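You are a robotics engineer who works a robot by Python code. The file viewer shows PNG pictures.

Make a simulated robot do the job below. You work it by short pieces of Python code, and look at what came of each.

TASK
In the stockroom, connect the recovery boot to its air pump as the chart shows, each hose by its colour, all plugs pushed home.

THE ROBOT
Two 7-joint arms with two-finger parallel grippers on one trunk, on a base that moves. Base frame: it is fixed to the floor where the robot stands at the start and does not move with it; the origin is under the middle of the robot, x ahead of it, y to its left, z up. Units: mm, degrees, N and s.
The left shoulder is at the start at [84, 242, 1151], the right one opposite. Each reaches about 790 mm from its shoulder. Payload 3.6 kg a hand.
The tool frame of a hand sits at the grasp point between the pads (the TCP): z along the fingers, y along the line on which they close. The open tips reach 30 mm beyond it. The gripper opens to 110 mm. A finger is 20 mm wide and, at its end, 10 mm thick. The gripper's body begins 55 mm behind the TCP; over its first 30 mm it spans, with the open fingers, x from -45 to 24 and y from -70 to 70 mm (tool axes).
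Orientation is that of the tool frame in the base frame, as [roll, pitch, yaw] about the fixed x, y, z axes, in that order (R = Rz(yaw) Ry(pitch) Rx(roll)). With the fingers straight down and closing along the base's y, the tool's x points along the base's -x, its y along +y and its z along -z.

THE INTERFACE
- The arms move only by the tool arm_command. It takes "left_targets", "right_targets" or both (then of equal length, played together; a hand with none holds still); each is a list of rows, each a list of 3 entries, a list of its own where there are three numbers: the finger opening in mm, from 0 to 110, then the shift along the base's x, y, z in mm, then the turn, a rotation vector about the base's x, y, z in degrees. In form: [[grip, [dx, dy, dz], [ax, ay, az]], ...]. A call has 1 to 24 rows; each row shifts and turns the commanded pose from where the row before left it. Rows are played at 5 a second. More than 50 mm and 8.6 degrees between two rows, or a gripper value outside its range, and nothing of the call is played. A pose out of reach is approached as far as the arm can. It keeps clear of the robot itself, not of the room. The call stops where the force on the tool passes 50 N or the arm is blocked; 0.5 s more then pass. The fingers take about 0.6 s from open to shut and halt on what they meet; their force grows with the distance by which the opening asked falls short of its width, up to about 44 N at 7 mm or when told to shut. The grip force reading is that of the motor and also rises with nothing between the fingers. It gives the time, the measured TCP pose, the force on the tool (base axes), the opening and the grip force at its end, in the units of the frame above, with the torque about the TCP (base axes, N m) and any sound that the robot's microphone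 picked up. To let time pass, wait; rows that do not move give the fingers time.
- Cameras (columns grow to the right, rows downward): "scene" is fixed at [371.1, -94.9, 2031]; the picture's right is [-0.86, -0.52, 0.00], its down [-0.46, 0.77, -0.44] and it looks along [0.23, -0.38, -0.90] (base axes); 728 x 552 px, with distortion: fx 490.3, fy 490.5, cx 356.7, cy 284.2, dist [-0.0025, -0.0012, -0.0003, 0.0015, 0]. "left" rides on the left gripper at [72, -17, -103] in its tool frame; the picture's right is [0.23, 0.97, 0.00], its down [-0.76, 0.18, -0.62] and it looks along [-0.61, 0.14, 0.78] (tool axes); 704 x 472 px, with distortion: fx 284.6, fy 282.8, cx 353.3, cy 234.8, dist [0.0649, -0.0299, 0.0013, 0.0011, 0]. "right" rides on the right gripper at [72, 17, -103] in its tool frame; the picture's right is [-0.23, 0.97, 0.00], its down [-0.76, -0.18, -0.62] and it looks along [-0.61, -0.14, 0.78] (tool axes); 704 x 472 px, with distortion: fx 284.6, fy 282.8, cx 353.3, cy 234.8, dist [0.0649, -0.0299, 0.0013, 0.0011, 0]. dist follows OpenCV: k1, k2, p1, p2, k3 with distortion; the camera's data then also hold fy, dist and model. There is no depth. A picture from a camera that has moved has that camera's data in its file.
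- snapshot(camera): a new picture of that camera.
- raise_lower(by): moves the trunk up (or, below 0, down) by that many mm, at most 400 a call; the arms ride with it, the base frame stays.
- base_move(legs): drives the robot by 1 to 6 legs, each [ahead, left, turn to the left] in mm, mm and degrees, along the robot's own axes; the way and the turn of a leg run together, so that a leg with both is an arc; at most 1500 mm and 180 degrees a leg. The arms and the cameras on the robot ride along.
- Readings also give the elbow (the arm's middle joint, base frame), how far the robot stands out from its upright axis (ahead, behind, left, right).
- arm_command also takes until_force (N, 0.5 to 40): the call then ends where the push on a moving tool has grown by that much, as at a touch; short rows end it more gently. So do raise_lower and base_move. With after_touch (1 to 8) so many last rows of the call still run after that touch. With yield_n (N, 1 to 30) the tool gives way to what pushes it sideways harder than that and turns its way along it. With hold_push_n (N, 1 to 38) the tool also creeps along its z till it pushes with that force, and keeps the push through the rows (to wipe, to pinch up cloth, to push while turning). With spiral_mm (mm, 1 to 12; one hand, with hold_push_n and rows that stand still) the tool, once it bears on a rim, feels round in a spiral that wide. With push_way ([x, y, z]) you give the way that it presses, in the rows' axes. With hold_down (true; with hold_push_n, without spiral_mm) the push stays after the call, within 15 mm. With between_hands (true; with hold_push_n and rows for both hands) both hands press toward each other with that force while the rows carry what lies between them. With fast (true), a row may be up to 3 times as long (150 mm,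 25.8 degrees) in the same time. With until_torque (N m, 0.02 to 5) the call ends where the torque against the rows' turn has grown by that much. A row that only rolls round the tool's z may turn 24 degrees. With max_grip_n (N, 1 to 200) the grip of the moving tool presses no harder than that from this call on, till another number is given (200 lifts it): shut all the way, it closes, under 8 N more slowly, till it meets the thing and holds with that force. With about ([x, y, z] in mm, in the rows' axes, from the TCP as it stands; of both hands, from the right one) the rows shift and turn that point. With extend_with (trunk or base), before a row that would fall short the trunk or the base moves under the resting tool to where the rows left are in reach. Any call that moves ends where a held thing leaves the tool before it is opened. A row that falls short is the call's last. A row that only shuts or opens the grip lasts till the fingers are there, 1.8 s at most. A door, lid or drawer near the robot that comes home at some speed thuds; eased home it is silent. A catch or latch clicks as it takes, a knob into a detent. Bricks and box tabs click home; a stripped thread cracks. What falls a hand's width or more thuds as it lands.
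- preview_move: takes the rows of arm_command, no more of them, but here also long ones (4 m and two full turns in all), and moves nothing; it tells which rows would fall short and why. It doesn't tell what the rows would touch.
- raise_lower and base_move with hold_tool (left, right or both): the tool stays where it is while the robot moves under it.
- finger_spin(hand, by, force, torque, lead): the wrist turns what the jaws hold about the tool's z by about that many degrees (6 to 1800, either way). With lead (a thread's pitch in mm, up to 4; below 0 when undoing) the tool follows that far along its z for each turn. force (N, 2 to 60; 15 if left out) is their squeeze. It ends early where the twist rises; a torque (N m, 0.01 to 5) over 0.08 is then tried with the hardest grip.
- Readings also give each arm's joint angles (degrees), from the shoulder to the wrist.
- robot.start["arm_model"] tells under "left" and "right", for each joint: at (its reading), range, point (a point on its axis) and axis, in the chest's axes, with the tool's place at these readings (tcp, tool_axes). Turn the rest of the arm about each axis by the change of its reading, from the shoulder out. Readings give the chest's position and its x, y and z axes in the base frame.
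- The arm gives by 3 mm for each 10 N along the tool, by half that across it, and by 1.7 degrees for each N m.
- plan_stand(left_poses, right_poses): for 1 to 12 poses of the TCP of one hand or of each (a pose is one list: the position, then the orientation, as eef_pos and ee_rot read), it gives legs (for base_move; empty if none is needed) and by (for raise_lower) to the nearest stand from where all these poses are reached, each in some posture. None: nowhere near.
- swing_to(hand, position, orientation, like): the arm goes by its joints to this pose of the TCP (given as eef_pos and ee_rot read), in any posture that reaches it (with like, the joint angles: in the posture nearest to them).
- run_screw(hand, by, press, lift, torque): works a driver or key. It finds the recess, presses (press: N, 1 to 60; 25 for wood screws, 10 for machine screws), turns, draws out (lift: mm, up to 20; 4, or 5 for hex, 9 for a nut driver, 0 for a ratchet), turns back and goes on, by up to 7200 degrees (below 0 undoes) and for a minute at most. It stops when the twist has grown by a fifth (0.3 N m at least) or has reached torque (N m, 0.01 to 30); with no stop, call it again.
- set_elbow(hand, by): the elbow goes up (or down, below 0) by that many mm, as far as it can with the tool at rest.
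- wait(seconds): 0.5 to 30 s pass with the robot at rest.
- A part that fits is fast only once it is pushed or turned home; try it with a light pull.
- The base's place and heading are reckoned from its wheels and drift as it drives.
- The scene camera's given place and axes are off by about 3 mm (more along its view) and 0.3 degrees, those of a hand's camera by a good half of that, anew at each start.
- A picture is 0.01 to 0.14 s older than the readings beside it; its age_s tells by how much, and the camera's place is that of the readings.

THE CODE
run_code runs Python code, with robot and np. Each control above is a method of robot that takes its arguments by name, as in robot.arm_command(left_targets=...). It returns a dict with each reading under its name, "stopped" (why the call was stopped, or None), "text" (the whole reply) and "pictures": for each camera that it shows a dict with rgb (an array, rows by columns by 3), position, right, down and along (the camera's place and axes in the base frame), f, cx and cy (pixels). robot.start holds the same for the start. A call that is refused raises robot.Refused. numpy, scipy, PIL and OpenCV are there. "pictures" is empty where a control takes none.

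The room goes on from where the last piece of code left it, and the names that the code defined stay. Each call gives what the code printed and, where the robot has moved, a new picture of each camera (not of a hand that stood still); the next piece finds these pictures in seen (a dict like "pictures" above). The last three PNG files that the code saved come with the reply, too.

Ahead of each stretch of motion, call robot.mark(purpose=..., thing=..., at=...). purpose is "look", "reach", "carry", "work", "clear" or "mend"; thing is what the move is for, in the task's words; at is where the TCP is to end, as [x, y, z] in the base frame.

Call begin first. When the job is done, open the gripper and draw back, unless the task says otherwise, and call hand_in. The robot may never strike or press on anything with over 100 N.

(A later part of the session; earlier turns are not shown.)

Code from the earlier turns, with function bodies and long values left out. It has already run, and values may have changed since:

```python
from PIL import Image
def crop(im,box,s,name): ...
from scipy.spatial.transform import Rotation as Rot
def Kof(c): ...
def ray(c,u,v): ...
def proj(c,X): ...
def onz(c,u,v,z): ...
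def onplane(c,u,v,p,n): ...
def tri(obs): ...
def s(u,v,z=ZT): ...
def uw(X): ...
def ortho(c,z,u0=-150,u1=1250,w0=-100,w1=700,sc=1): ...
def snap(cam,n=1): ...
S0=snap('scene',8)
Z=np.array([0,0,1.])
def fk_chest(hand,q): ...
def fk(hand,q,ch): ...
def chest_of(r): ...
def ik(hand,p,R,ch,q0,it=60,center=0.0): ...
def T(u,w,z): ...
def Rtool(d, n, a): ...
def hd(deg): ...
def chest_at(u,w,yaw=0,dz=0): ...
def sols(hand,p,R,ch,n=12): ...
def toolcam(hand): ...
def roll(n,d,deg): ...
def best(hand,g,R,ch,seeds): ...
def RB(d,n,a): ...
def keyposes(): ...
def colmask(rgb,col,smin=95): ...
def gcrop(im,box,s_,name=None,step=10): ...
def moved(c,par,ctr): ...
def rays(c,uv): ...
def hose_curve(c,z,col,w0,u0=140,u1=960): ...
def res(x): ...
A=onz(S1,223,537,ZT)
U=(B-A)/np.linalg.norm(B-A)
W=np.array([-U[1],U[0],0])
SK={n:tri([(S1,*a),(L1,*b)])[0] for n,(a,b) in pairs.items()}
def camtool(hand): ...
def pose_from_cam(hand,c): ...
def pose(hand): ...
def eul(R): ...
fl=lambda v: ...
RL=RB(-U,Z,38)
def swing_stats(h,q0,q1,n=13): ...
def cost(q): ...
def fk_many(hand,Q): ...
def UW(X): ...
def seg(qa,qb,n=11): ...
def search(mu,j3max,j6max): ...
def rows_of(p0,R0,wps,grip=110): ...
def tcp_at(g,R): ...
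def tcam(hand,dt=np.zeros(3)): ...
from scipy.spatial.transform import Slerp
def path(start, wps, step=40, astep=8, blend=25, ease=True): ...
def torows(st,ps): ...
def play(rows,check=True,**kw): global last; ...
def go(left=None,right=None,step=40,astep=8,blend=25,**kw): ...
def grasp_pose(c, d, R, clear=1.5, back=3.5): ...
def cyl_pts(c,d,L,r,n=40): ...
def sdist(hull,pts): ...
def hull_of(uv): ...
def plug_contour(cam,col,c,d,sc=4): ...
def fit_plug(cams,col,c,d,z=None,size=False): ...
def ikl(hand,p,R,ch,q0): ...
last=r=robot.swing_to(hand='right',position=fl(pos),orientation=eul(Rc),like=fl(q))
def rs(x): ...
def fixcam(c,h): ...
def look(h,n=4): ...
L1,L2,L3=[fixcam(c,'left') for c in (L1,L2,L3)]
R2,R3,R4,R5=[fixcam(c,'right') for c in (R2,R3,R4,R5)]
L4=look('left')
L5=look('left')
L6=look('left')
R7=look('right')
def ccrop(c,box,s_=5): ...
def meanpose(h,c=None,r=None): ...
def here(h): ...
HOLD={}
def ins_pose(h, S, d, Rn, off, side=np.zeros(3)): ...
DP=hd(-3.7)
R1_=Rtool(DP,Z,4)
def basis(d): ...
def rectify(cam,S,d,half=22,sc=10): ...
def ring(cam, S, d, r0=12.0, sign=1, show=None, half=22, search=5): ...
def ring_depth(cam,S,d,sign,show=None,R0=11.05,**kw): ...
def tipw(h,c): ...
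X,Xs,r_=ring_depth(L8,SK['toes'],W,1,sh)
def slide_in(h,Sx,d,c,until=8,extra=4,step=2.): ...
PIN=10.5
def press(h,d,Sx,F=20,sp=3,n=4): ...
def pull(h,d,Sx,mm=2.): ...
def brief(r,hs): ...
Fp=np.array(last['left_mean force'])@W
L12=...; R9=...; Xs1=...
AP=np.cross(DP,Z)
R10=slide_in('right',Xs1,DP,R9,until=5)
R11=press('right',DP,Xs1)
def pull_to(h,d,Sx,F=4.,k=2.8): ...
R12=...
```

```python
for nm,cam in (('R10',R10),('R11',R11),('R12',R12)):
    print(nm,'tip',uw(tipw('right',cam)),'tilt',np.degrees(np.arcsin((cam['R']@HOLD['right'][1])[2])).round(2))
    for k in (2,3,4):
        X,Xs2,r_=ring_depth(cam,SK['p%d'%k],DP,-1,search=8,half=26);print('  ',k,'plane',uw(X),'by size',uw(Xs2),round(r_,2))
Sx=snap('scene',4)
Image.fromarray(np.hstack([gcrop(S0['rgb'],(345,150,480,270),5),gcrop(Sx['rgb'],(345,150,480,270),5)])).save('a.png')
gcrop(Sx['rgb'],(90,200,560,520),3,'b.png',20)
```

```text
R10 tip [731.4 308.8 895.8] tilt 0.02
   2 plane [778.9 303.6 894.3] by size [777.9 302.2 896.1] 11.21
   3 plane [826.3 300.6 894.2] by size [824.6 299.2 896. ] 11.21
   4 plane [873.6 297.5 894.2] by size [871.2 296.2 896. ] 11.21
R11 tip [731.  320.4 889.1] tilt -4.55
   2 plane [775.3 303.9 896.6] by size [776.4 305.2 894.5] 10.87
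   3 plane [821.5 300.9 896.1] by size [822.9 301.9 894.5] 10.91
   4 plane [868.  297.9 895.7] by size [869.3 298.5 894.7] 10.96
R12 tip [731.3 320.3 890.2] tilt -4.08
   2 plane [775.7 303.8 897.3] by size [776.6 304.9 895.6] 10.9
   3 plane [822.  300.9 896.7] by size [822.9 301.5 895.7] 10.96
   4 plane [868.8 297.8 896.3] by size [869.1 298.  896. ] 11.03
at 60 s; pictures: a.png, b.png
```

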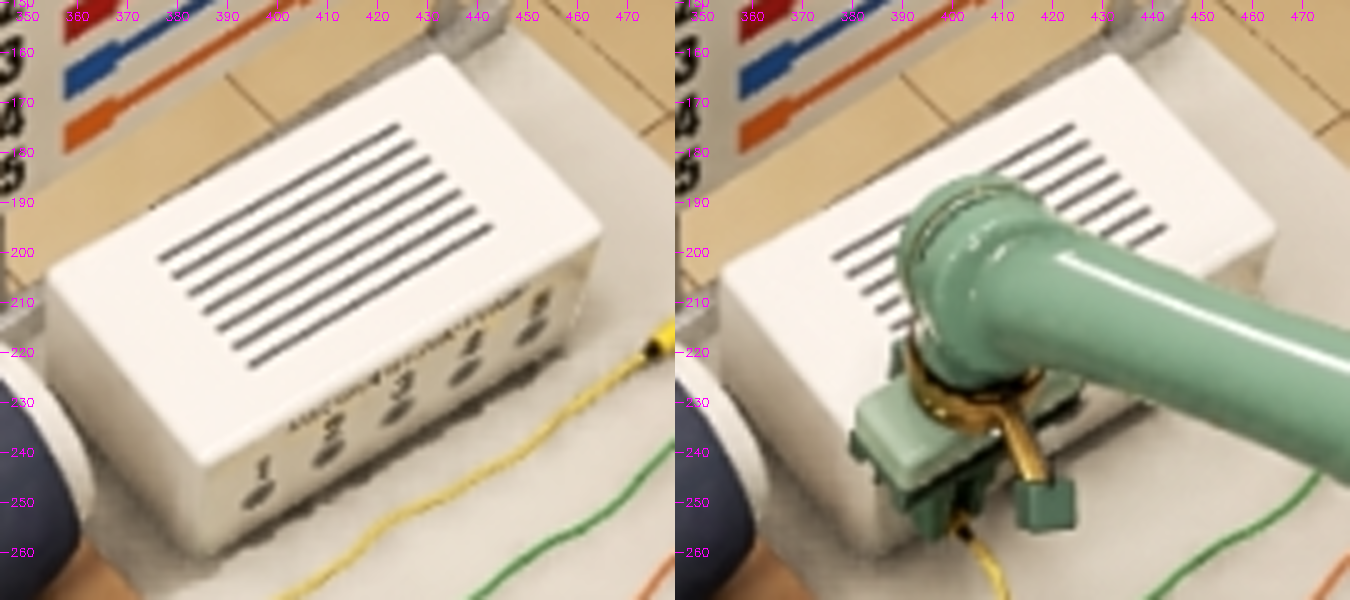

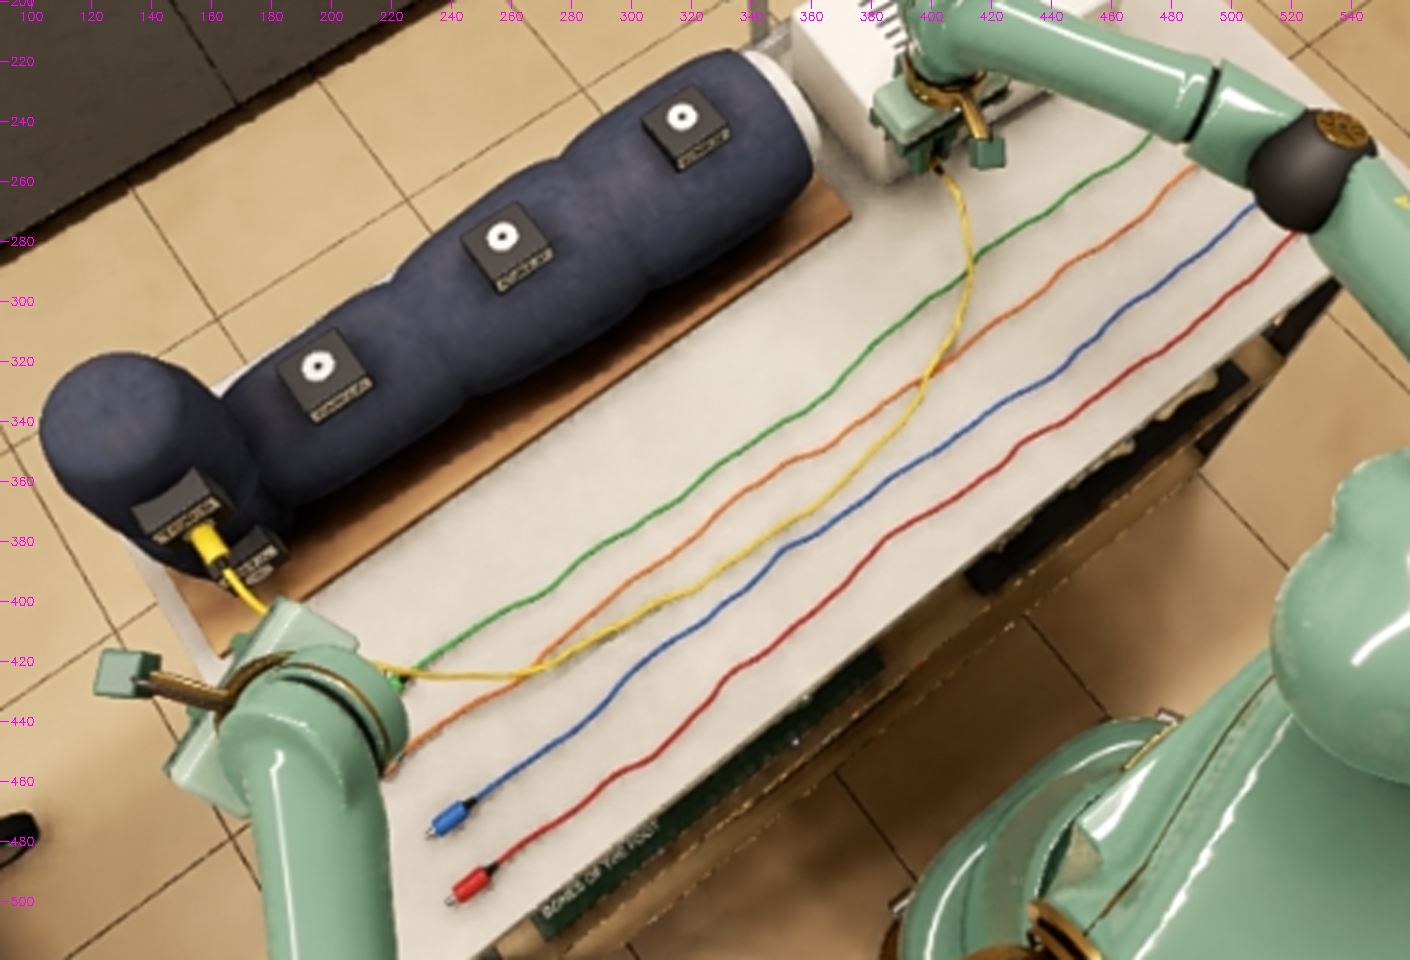

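```python
RING=11.3
def ring_depth(cam,S,d,sign,show=None,R0=None,**kw):
    X,r_=ring(cam,S,d,11.2,sign,show,**kw);o=cam['position'];return X,o+(X-o)*(R0 or RING)/r_,r_
PS=[ring_depth(R9,SK['p%d'%k],DP,-1)[1] for k in (1,3,4,5)];print([uw(p) for p in PS])
sp=np.linalg.norm(PS[3]-PS[0])/4;mid=np.mean([p-(k-2)*sp*AP for p,k in zip(PS,(0,2,3,4))],0)
for k in range(5): SK['p%d'%(k+1)]=mid+(k-2)*sp*AP
SK['heel']=np.mean([ring_depth(c,SK['heel'],W,1)[1] for c in (L3,L5,L6)],0);print(sp,uw(SK['p2']),uw(SK['heel']))
cL,dL=fit_plug([L2,L4,L5,L6],'grn',T(104,199,857.1),-U,z=857.1);fit_plug([L12],'grn',cL,-U,z=857.1)
cR,dR=fit_plug([R2,R4,R5,R7],'grn',T(1016,205,857.1),U,z=857.1)
RR=Rtool(U,Z,15);gL=grasp_pose(cL,-U,RL,clear=1.0);gR=grasp_pose(cR,U,RR)
hr=here('right')
robot.mark(purpose='clear',thing='yellow plug in pump socket 1',at=fl(hr[0]+Z*50-DP*35))
r=play({'right':[[30,[0,0,0],[0,0,0]]]},check=False)
robot.mark(purpose='reach',thing='green hose, both plugs',at=fl(gL))
r=go(left=[(T(95,75,1070),RB(hd(70),Z,38),34),(T(120,65,940),RL,34),(gL+Z*28,RL,34)],
     right=[(hr[0]+Z*45-DP*22,hr[1],30),(T(800,225,985),Rtool(hd(-25),Z,10),32),(gR+Z*70-U*40,RR,34),(gR+Z*30,RR,34)],step=28,astep=7)
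L13=look('left');R13=look('right')
```

```text
[array([731.5, 309.7, 891.5]), array([827. , 303.6, 891.6]), array([874.8, 300.5, 891.5]), array([922.5, 297.3, 891.6])]
47.85011383538928 [779.2 306.6 891.5] [ 76.9 318.6 914.4]
grn centre [103.5 200.8 857.1] yaw 0.4 L,r 25.5 6.95 rms 0.95
grn centre [103.3 202.  857.1] yaw 1.9 L,r 25.5 7.1 rms 0.68
grn centre [1017.9  204.9  857.9] yaw -0.4 L,r 25.5 7.0 rms 1.01
t 61.5 stopped: None
  right uw [727.5 295.2 918.4] F(u,w,z) [0.8 0.5 0.1] grip 30.4 0.1 q [  87.   19.  -69.   53.  109. -116.   73.]
t 66.3 stopped: None
  left uw [120.2 199.8 909.4] F(u,w,z) [ 0.6 -0.6 -0.1] grip 33.9 0.1 q [ 106.   46. -116.   87. -152.  115.   95.]
  right uw [1010.3  203.   912.5] F(u,w,z) [ 0.1 -0.5 -0.3] grip 33.4 0.1 q [  88.   58.  -82.   78.  107. -112.  146.]
at 66 s; pictures: scene, right, left
```

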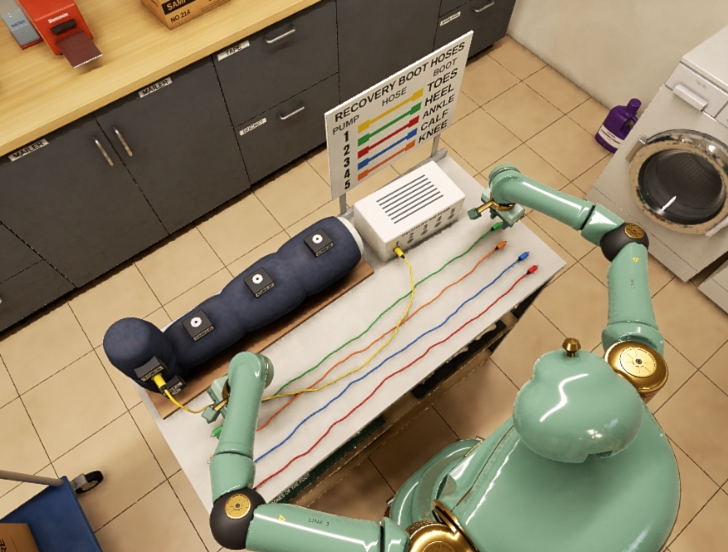

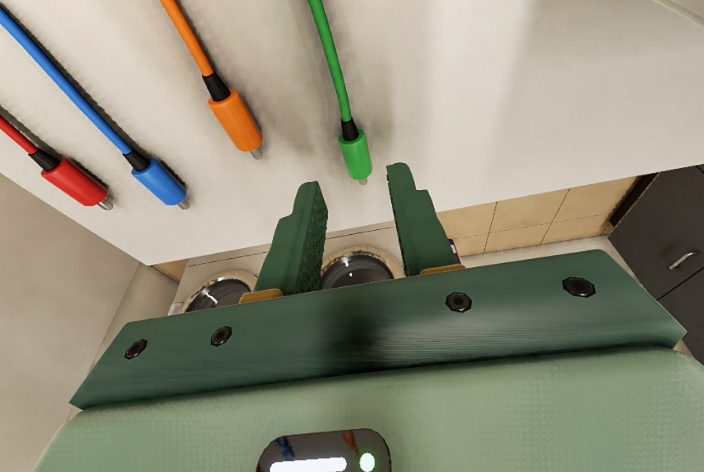

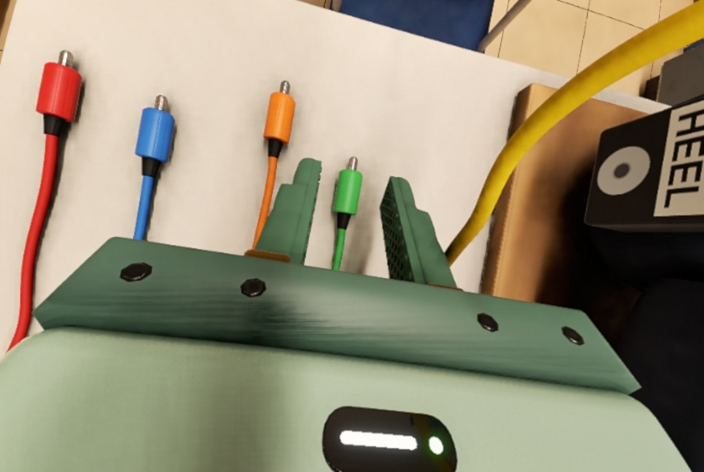

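```python
def regrasp_target(h,cam,col,c,d,R,clear):
    # plug measured in this picture; the step is taken relative to the same picture's pose
    c,dd=fit_plug([cam],col,c,d,z=857.1);g=grasp_pose(c,d,R,clear=clear);hp=here(h)[0]
    sh_=hp-cam['tcp'];sh_[2]=0
    return g+sh_,c
gL,cL=regrasp_target('left',L13,'grn',cL,-U,RL,.8);gR,cR=regrasp_target('right',R13,'grn',cR,U,RR,1.5)
def down_and_grip(gL,RL,gR,RR):
    rows={}
    for h,g,R in (('left',gL,RL),('right',gR,RR)):
        st=here(h);rows[h]=torows(st,path(st,[(g,R,28)],step=11))
    n=max(len(v) for v in rows.values())
    for h in rows: rows[h]+=[[28,[0,0,0],[0,0,0]]]*(n-len(rows[h]))+[[20,[0,0,0],[0,0,0]],[0,[0,0,0],[0,0,0]]]
    return play(rows)
r=down_and_grip(gL,RL,gR,RR)
L14=look('left');R14=look('right');print(uw(gL),uw(L14['tcp']),uw(gR),uw(R14['tcp']))
Image.fromarray(np.hstack([ccrop(L14,(290,130,420,260)),ccrop(R14,(290,130,420,260))])).save('a.png')
```

```text
grn centre [103.9 202.  857.1] yaw 0.5 L,r 25.5 7.1 rms 0.26
grn centre [1015.5  205.5  857.1] yaw 0.1 L,r 25.5 7.07 rms 1.01
t 68.2 stopped: None
  left uw [119.6 200.9 878.3] F(u,w,z) [ 0.4 -0.   1.3] grip 13.4 43.9 q [ 101.   45. -115.   84. -152.  112.   97.]
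  right uw [1007.8  204.4  883.6] F(u,w,z) [-0.5 -0.3 -0.6] grip 13.2 44.4 q [  85.   56.  -82.   76.  103. -108.  145.]
[120.1 201.7 880.6] [119.8 202.1 879.8] [1008.2  205.3  883.1] [1007.4  204.5  882.9]
at 68 s; pictures: scene, right, left, a.png
```

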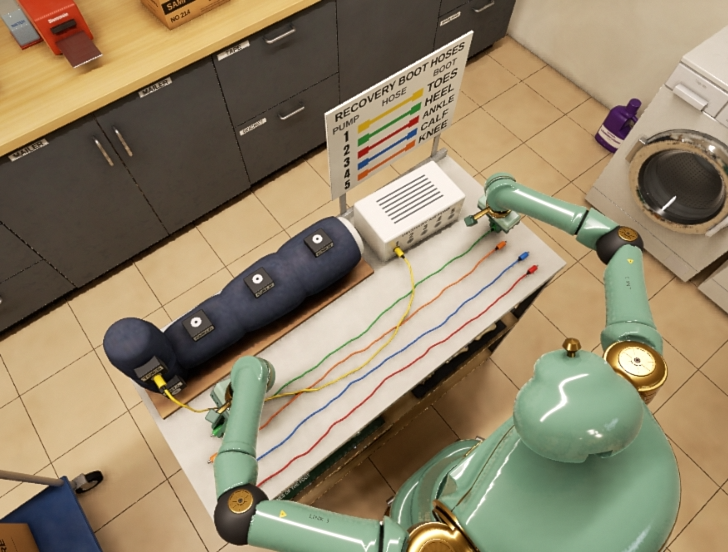

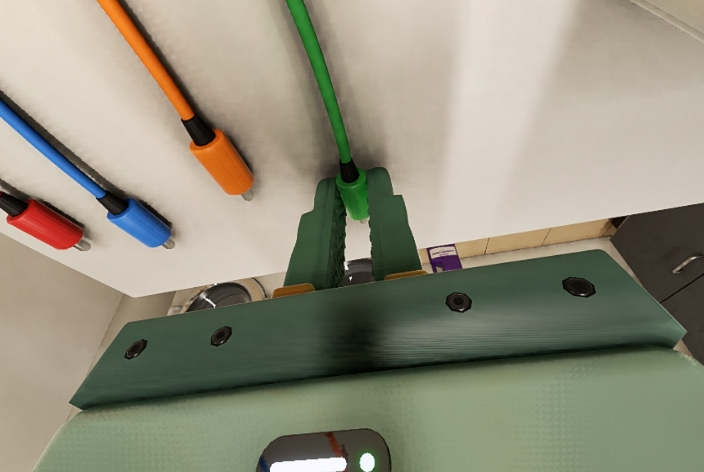

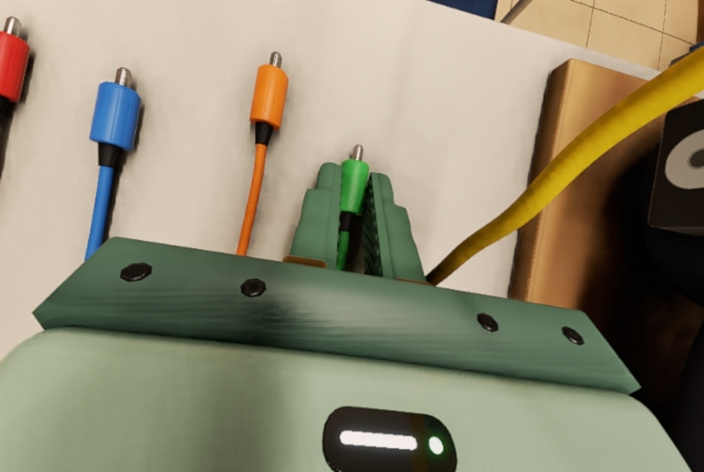

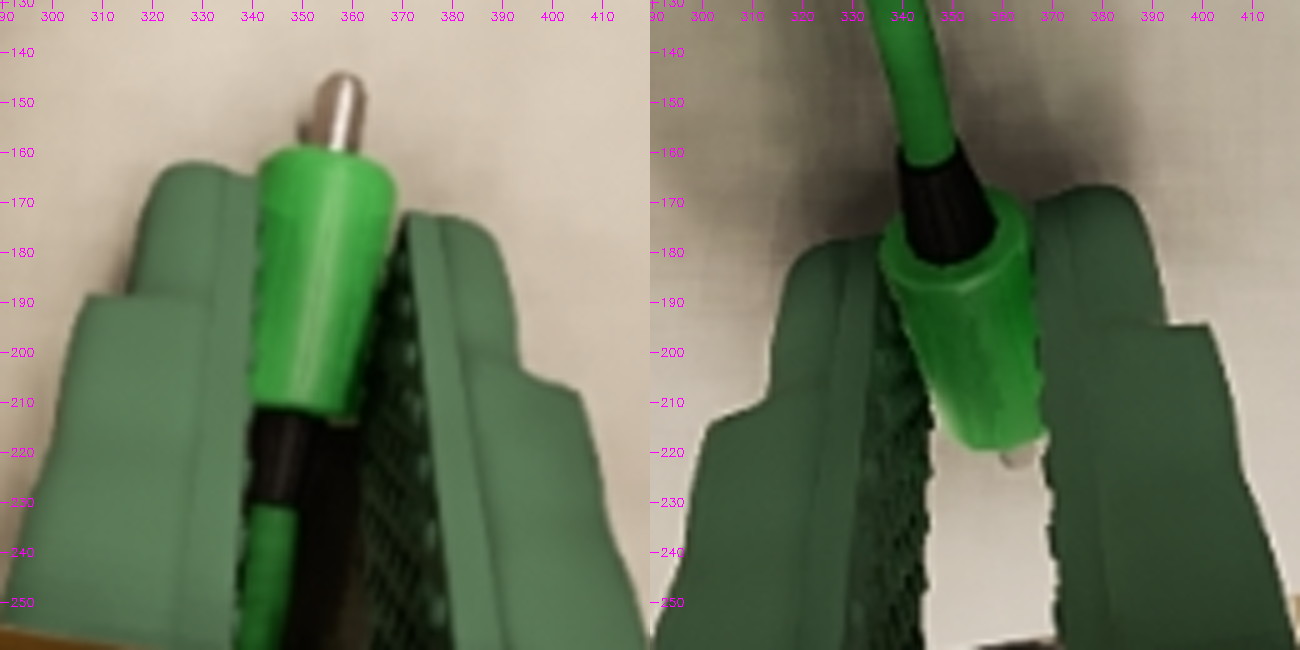

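```python
def set_hold(h,c,uv,d,add=0.):
    p,R=meanpose(h,c);z=857.1+(c['tcp'][2]-p[2])
    X=onz(c,*uv,z)+add*d;HOLD[h]=(c['R'].T@(X-c['tcp']),R.T@d);print(h,HOLD[h][0],np.round(HOLD[h][1]*100))
set_hold('left',L14,(358.3,143.8),-U);set_hold('right',R14,(361.3,217.6),U,2.9)
Rh=RB(W,roll(Z,W,-42),38);R2_=Rtool(DP,Z,15)
pl,Rl=ins_pose('left',SK['heel'],W,Rh,14);pr,Rr=ins_pose('right',SK['p2'],DP,R2_,22)
hl,hr=here('left'),here('right')
wl=[(hl[0]+Z*30-W*15,hl[1],0),(T(70,165,925),RB(hd(25),roll(Z,hd(25),-25),38),0),(pl-W*45,Rl,0),(pl,Rl,0)]
wr=[(hr[0]+Z*40-U*10,hr[1],0),(T(850,215,935),Rtool(hd(-20),Z,15),0),(pr-DP*15,Rr,0),(pr,Rr,0)]
print(robot.preview_move(left_targets=rows_of(hl[0],hl[1],[w[:2] for w in wl]+[(pl+W*30,Rl)],0))['text'])
robot.mark(purpose='carry',thing='green hose to HEEL and pump socket 2',at=fl(pl))
r=go(left=wl,right=wr,step=22,astep=7)
L15=look('left');R15=look('right')
sh=[];X,XsL,r_=ring_depth(L15,SK['heel'],W,1,sh);print('heel plane',uw(X),'by size',uw(XsL),r_,'tip',uw(tipw('left',L15)))
def pump_now(cam,ks,show=None):
    o=[]
    for k in ks:
        X,Xs_,r_=ring_depth(cam,SK['p%d'%k],DP,-1,show);print(' p',k,'plane',uw(X-SK['p%d'%k]+A),'by size',uw(Xs_-SK['p%d'%k]+A),round(r_,2));o.append((X+Xs_)/2-SK['p%d'%k])
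    return np.mean(o,0)
dR_=pump_now(R15,(3,4,5),sh);print('tip',uw(tipw('right',R15)),uw(SK['p2']))
Image.fromarray(np.vstack([np.hstack(sh[:2]),np.hstack([ccrop(L15,(300,100,410,210),4),ccrop(R15,(300,160,410,270),4)])])).save('a.png')
```

```text
left [17.2 -0.7 41.5] [79.  0. 62.]
right [-24.8  -1.4  33.7] [-97.  -0.  26.]
every row is in reach
t 72.5 stopped: None
  left uw [ 62.6 264.2 931.4] F(u,w,z) [ 0.2 -0.3  0.2] grip 12.9 43.8 q [  92.   68. -100.   62.  -42.   52.  -37.]
  right uw [775.2 253.2 918. ] F(u,w,z) [ 0.6  0.4 -0.7] grip 13.2 44.2 q [  83.   40.  -74.   88.   97. -102.   82.]
heel plane [ 76.9 318.6 915.6] by size [ 76.6 318.4 915.9] 11.339886386145013 tip [ 76.1 304.3 915.3]
 p 3 plane [ -1.4   0.1 853.6] by size [ -3.9  -5.2 857.4] 11.72
 p 4 plane [ -0.7   0.  853.9] by size [ -0.8   0.  853.9] 11.3
 p 5 plane [ -0.4   0.  853.7] by size [ -0.9  -0.4 854. ] 11.34
tip [780.2 284.7 890.7] [779.2 306.6 891.5]
at 72 s; pictures: scene, right, left, a.png
```

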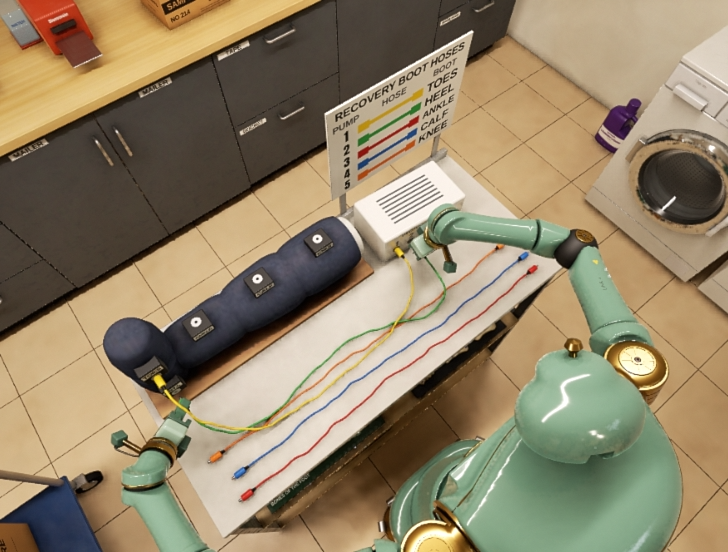

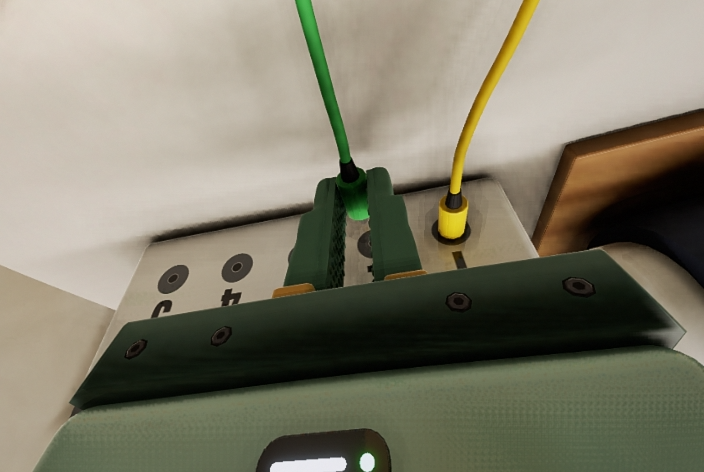

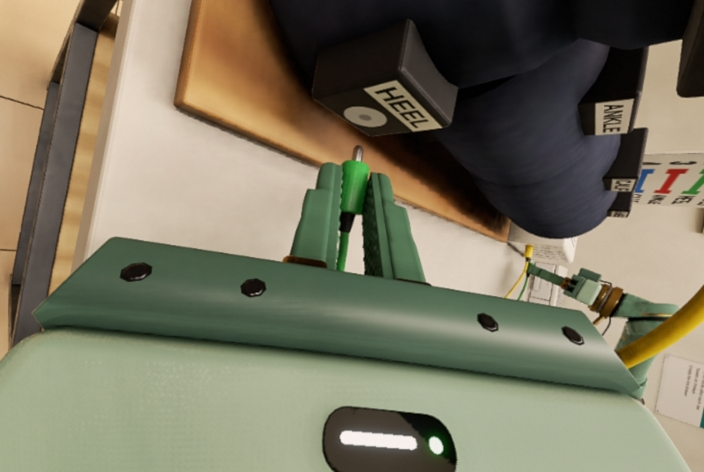

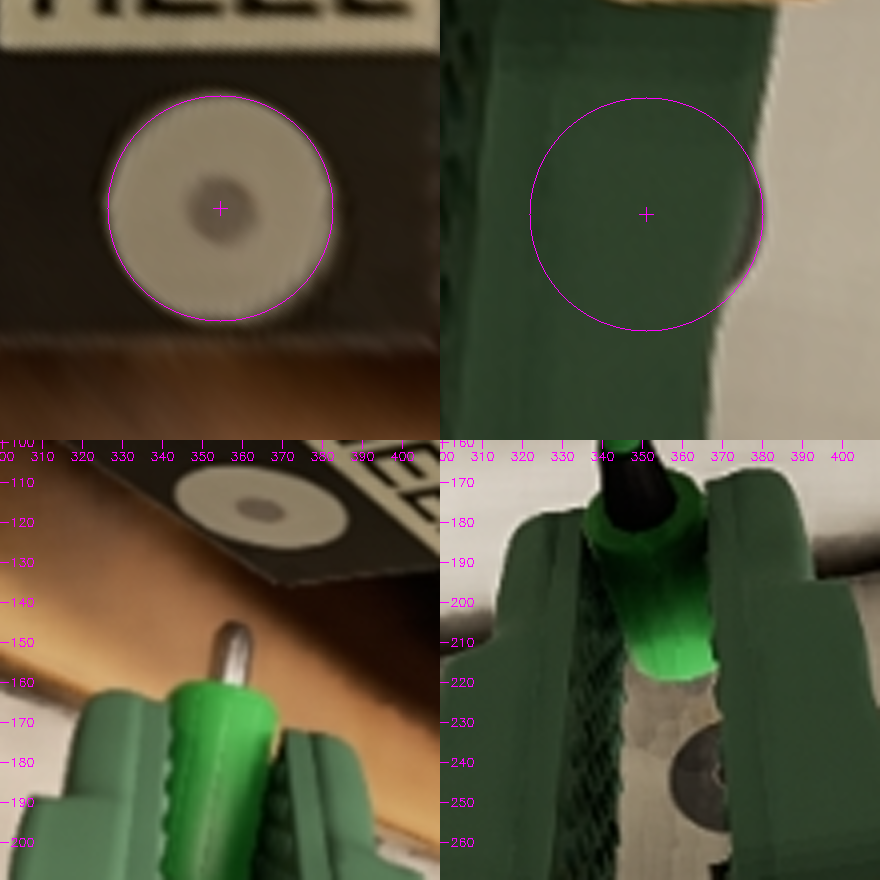

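```python
XsL=(XsL+ring_depth(L15,SK['heel'],W,1)[0])/2
robot.mark(purpose='work',thing='green plug into HEEL socket',at=fl(pl+W*24))
L16=slide_in('left',XsL,W,L15,until=14,extra=5)
Image.fromarray(np.hstack([ccrop(c,(325,130,395,230),6) for c in (L14,L15,L16)])).save('a.png')
```

```text
gap 14.2 lateral [ 0.7 -0.   0.4]
t 75.8 stopped: stopped in row 13 (left hand): the force on the tool changed by as much as was asked; the commanded pose now lies on the row's line, as far along as the tool got | heard: snap
  left uw [ 62.5 288.9 933.2] F(u,w,z) [-1.1 -5.8  1. ] grip 12.9 44.1 q [ 91.  62. -99.  52. -42.  57. -40.]
depth of tip 10.4
at 76 s; pictures: scene, left, a.png
```

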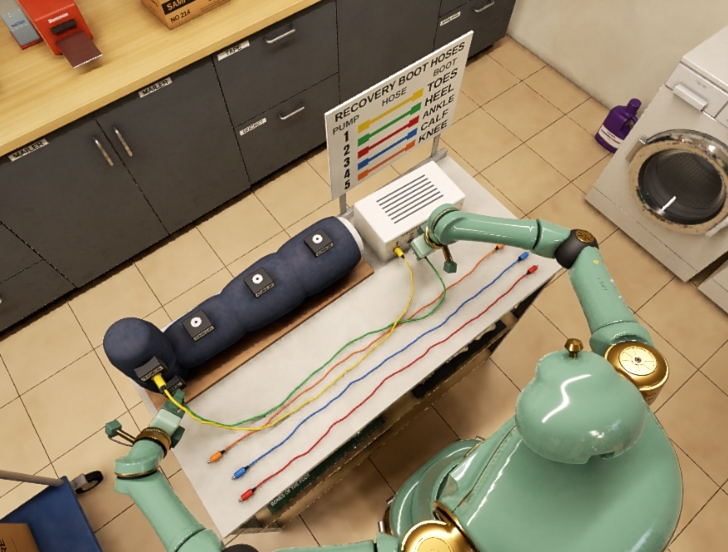

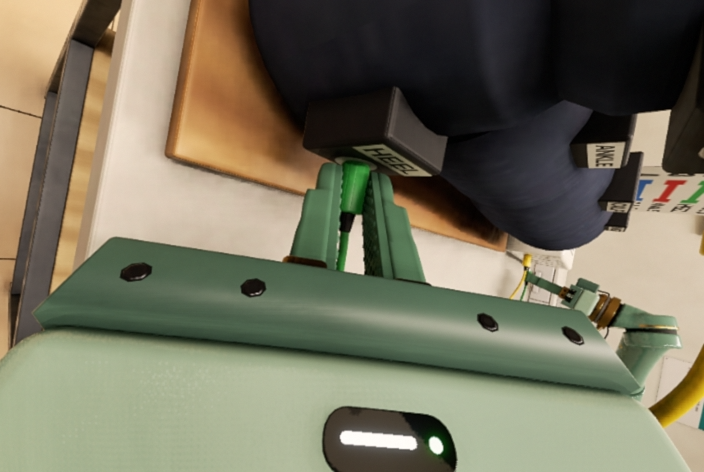

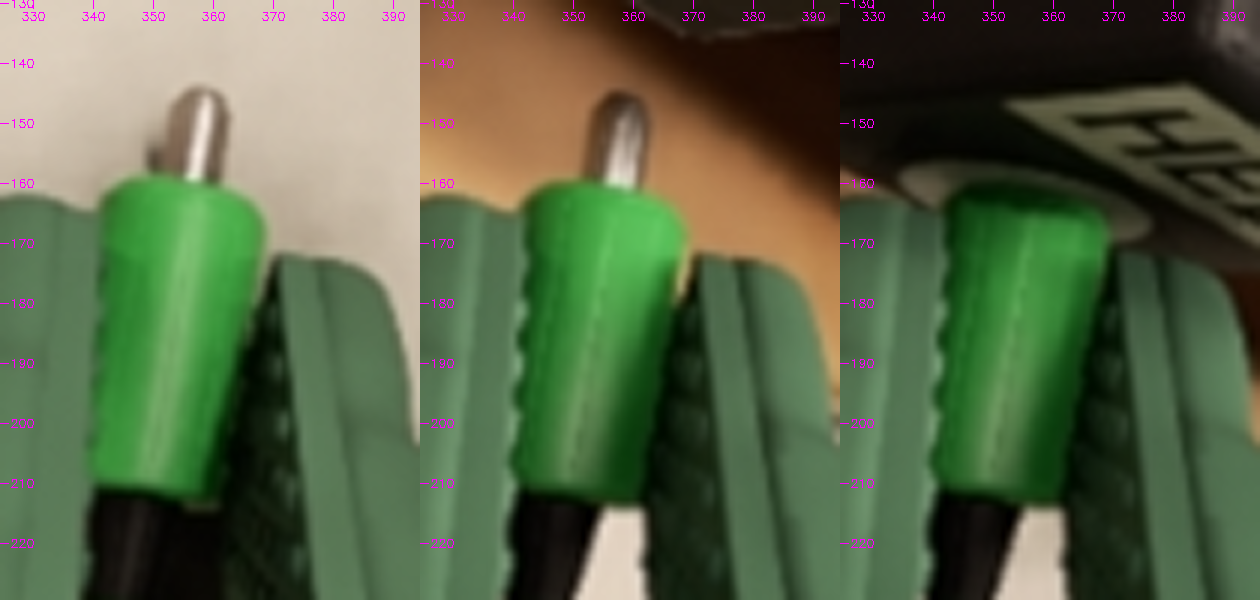

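```python
robot.mark(purpose='work',thing='light pull on the green plug in HEEL',at=fl(L16['tcp']-2*W))
L17=pull_to('left',W,XsL,F=4,k=2.6)
dR_=pump_now(R15,(4,5));pump_now(R15,(2,))
XsR=SK['p2']+dR_
robot.mark(purpose='work',thing='green plug into pump socket 2',at=fl(pr+DP*32))
R16=slide_in('right',XsR,DP,R15,until=14,extra=5)
Image.fromarray(np.hstack([ccrop(c,(320,150,400,260),6) for c in (R15,R16)])).save('a.png')
```

```text
t 76.8 stopped: None
  left uw [ 62.9 289.3 931.1] F(u,w,z) [-2.4  2.9  0.3] grip 12.9 43.5 q [ 90.  63. -99.  54. -41.  55. -39.]
pull felt 2.9 N; depth of tip 10.0
 p 4 plane [ -0.7   0.  853.9] by size [ -0.8   0.  853.9] 11.3
 p 5 plane [ -0.4   0.  853.7] by size [ -0.9  -0.4 854. ] 11.34
 p 2 plane [ -0.7   0.  854.2] by size [ -0.6   0.8 853.7] 11.25
gap 21.7 lateral [-3.1  0.2  1.7]
t 80.4 stopped: stopped in row 15 (right hand): the force on the tool changed by as much as was asked; the commanded pose now lies on the row's line, as far along as the tool got | heard: snap
  right uw [775.1 285.5 916.8] F(u,w,z) [ 1.2 -3.7 -1.9] grip 13.2 44.1 q [  84.   34.  -73.   77.   96. -101.   76.]
depth of tip 11.0
at 80 s; pictures: scene, right, a.png
```

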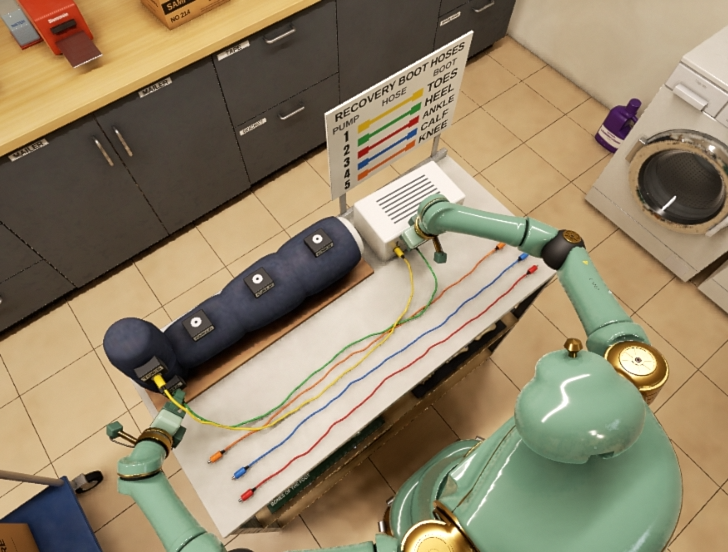

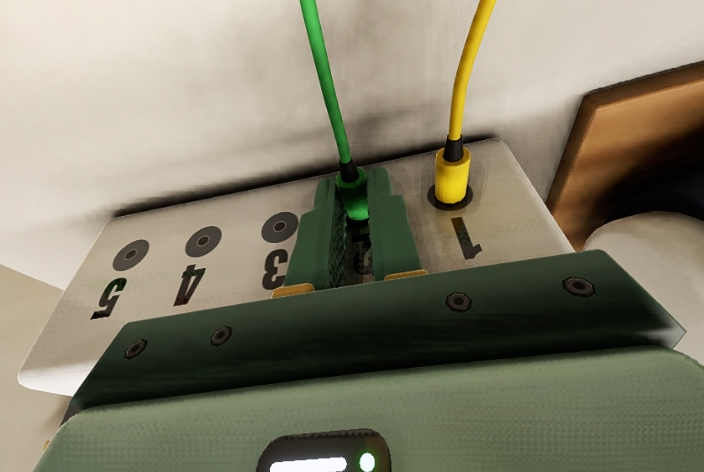

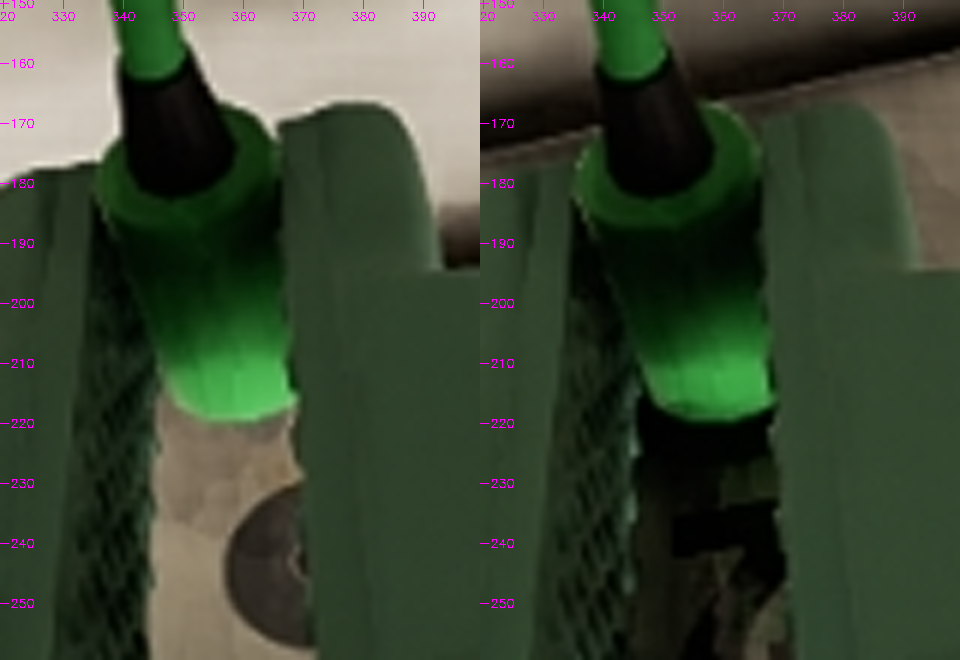

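```python
robot.mark(purpose='work',thing='light pull on the green plug in socket 2',at=fl(R16['tcp']-2*DP))
R17=pull_to('right',DP,XsR,F=4,k=3.8)
assert np.array(last['right_mean force'])@DP>1.5
cL,dL=fit_plug([L4,L13,L14],'org',T(68,152,857.1),-U,z=857.1)
cR,dR=fit_plug([R2,R5,R13,R14],'org',T(982,153,857.1),U,z=857.1)
RL=Rtool(-U,Z,25);RR=Rtool(U,Z,15);gL=grasp_pose(cL,-U,RL,clear=1.2);gR=grasp_pose(cR,U,RR)
hl,hr=here('left'),here('right')
Rmid=Slerp([0,1],Rot.from_matrix([hl[1],RL]))(.6).as_matrix()
wl=[(hl[0]-hl[1][:,2]*45-W*10,hl[1],32),(T(35,120,1000),Rmid,33),(T(70,70,965),RL,34),(T(77,85,915),RL,34),(gL+Z*28,RL,34)]
wr=[(hr[0]+Z*40-DP*25,hr[1],30),(T(860,200,975),Rtool(hd(-40),Z,15),32),(gR+Z*60-U*25,RR,34),(gR+Z*30,RR,34)]
Rk=Rtool(-Z,-hd(-60),25);SK['knee']=T(548,386,1032)
print(robot.preview_move(left_targets=rows_of(hl[0],hl[1],[w[:2] for w in wl]+[(gL,RL),(T(90,60,1000),RL),(T(330,180,1130),Slerp([0,1],Rot.from_matrix([RL,Rk]))(.55).as_matrix()),(tcp_at(SK['knee']+Z*60,Rk),Rk),(tcp_at(SK['knee']+Z*10,Rk),Rk)],0))['text'])
print(np.degrees(Rot.from_matrix(RL@hl[1].T).magnitude()),[np.round([Rmid[:,i]@v for v in (U,W,Z)],2) for i in (0,2)])
```

```text
t 81.3 stopped: None
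  right uw [775.2 285.4 916.7] F(u,w,z) [ 1.3  4.2 -3.8] grip 13.2 44.5 q [  84.   35.  -73.   78.   96. -101.   76.]
pull felt 4.3 N; depth of tip 10.9
org centre [ 68.6 153.8 857.3] yaw 0.2 L,r 25.5 7.13 rms 0.88
org centre [981.7 151.9 857.9] yaw -0.9 L,r 25.5 7.1 rms 0.98
every row is in reach
129.64872184154177 [array([0.8, 0.6, 0.1]), array([ 0.1,  0. , -1. ])]
at 81 s; pictures: scene
```

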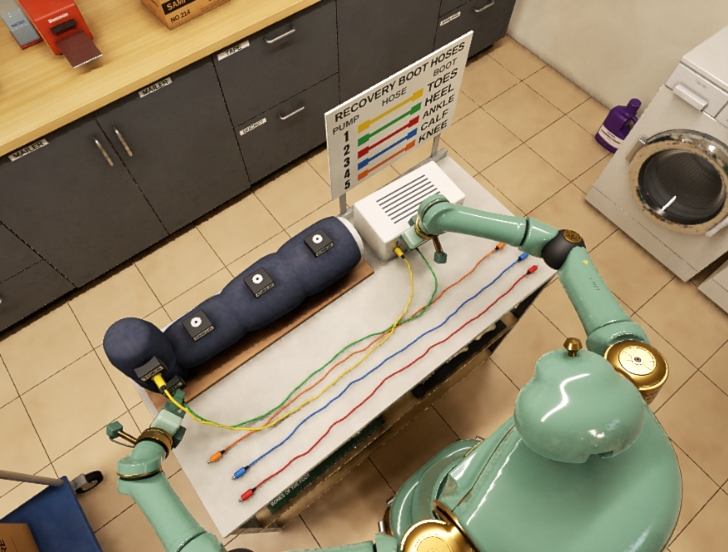

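```python
robot.mark(purpose='clear',thing='green plugs in HEEL and socket 2',at=fl(wl[0][0]))
r=play({'left':[[32,[0,0,0],[0,0,0]]],'right':[[30,[0,0,0],[0,0,0]]]},check=False)
robot.mark(purpose='reach',thing='orange hose, both plugs',at=fl(gL))
r=go(left=wl,right=wr,step=30,astep=8)
L18=look('left');R18=look('right')
Sx=snap('scene',3);gcrop(Sx['rgb'],(90,200,560,520),3,'b.png',20)
```

```text
t 82.9 stopped: None
  left uw [ 63.  290.1 931.9] F(u,w,z) [-0.2 -0.4  0.3] grip 32.3 0.0 q [ 91.  63. -99.  54. -41.  55. -38.]
  right uw [775.3 285.1 916.7] F(u,w,z) [-0.2  0.5 -0.6] grip 30.4 0.2 q [  84.   34.  -73.   78.   96. -101.   76.]
t 88.1 stopped: None
  left uw [ 82.  152.9 911.1] F(u,w,z) [-0.7 -0.1 -0.3] grip 32.9 0.2 q [ 113.   60. -122.   95. -137.  101.  -84.]
  right uw [973.5 150.3 916.6] F(u,w,z) [-0.1  0.3 -0.4] grip 33.1 0.0 q [  91.   64.  -88.   97.  109. -113.  160.]
at 88 s; pictures: scene, right, left, b.png
```

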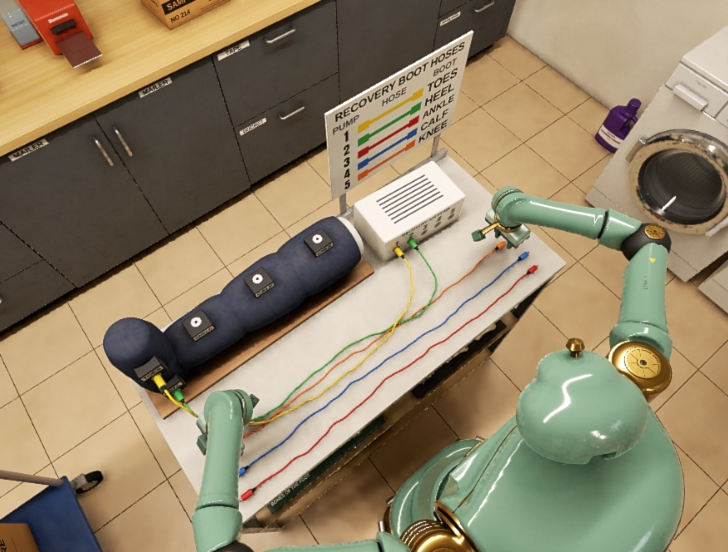

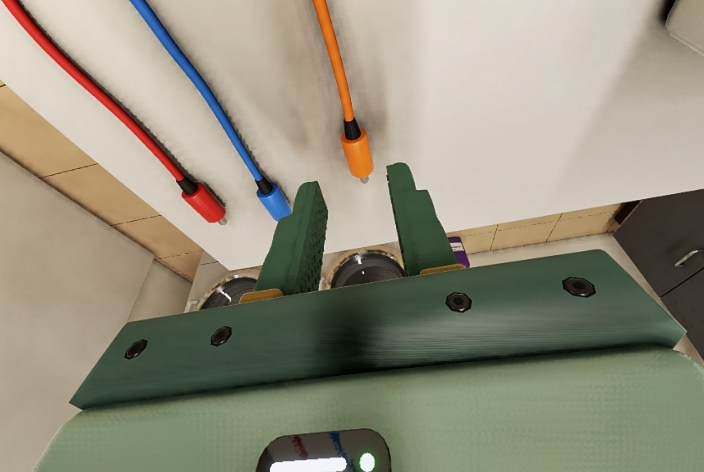

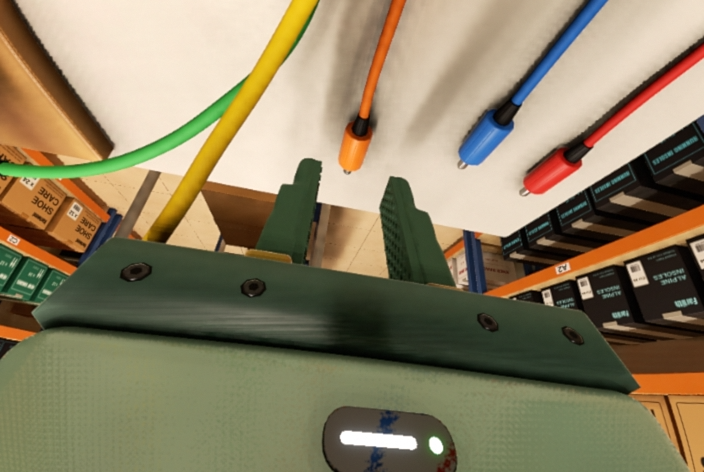

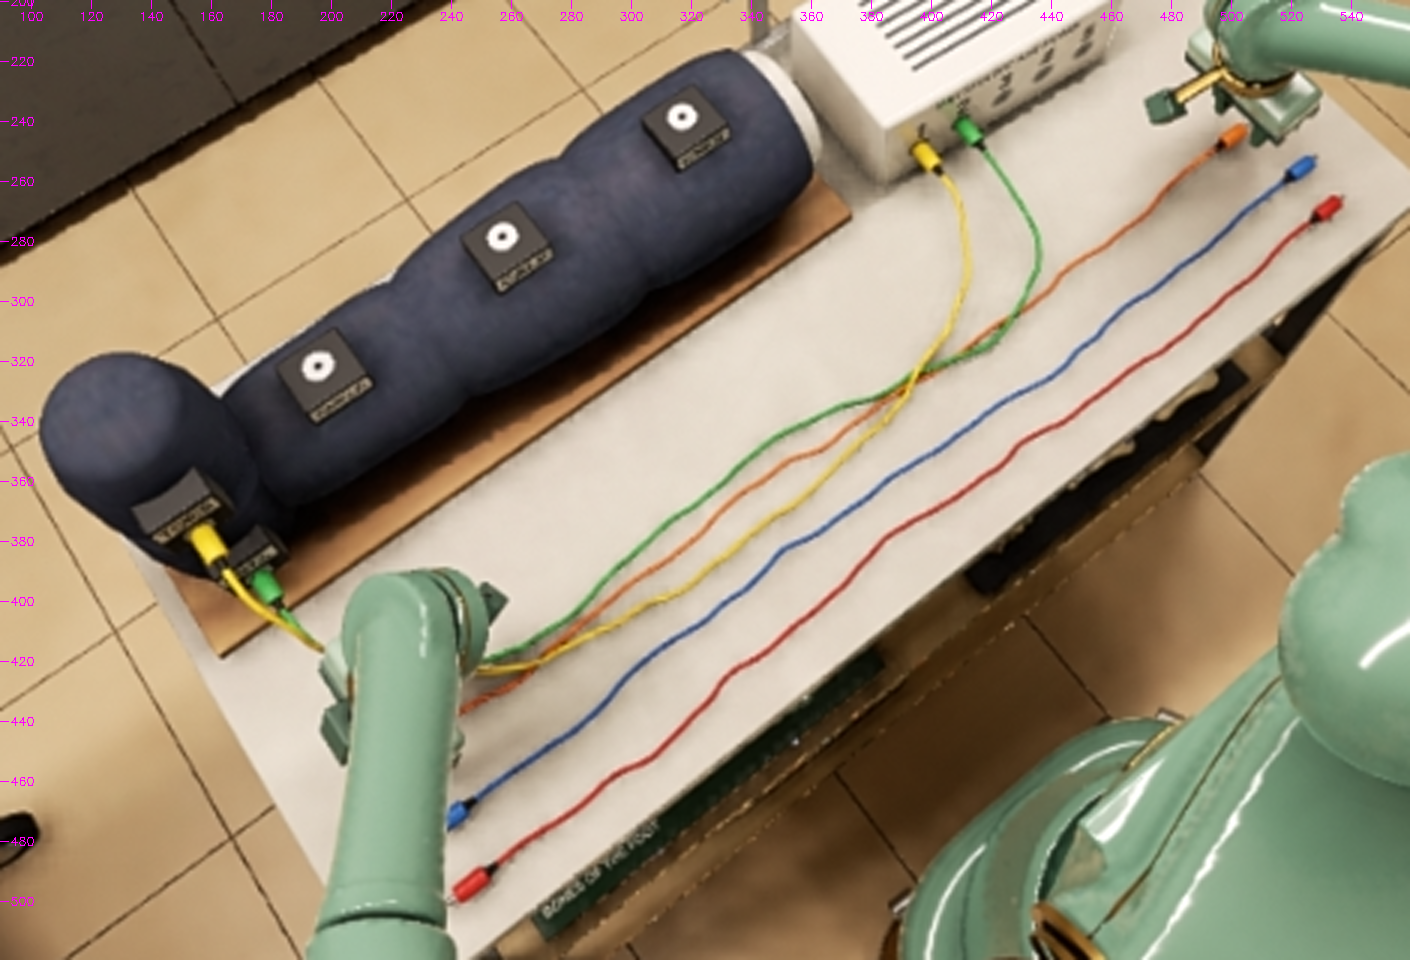

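```python
gL,cL=regrasp_target('left',L18,'org',cL,-U,RL,1.2);gR,cR=regrasp_target('right',R18,'org',cR,U,RR,1.5)
r=down_and_grip(gL,RL,gR,RR)
L19=look('left');R19=look('right');print(uw(gL),uw(L19['tcp']),uw(gR),uw(R19['tcp']))
Image.fromarray(np.hstack([ccrop(L19,(300,140,410,250),6),ccrop(R19,(300,140,410,250),6)])).save('a.png')
```

```text
org centre [ 69.3 154.  857.1] yaw -0.1 L,r 25.5 7.11 rms 0.72
org centre [983.2 154.2 857.1] yaw 0.2 L,r 25.5 7.1 rms 0.92
t 90.4 stopped: None
  left uw [ 79.7 153.3 881.3] F(u,w,z) [0.3 0.  0.1] grip 12.9 44.1 q [ 110.   60. -122.   94. -137.   98.  -82.]
  right uw [975.7 153.1 882.8] F(u,w,z) [-0.  -0.3  1.1] grip 13.3 43.9 q [  88.   64.  -88.   95.  106. -108.  157.]
[ 81.1 154.  882.6] [ 80.7 152.7 882.4] [975.5 153.8 883.1] [975.2 153.9 881.1]
at 90 s; pictures: scene, right, left, a.png
```

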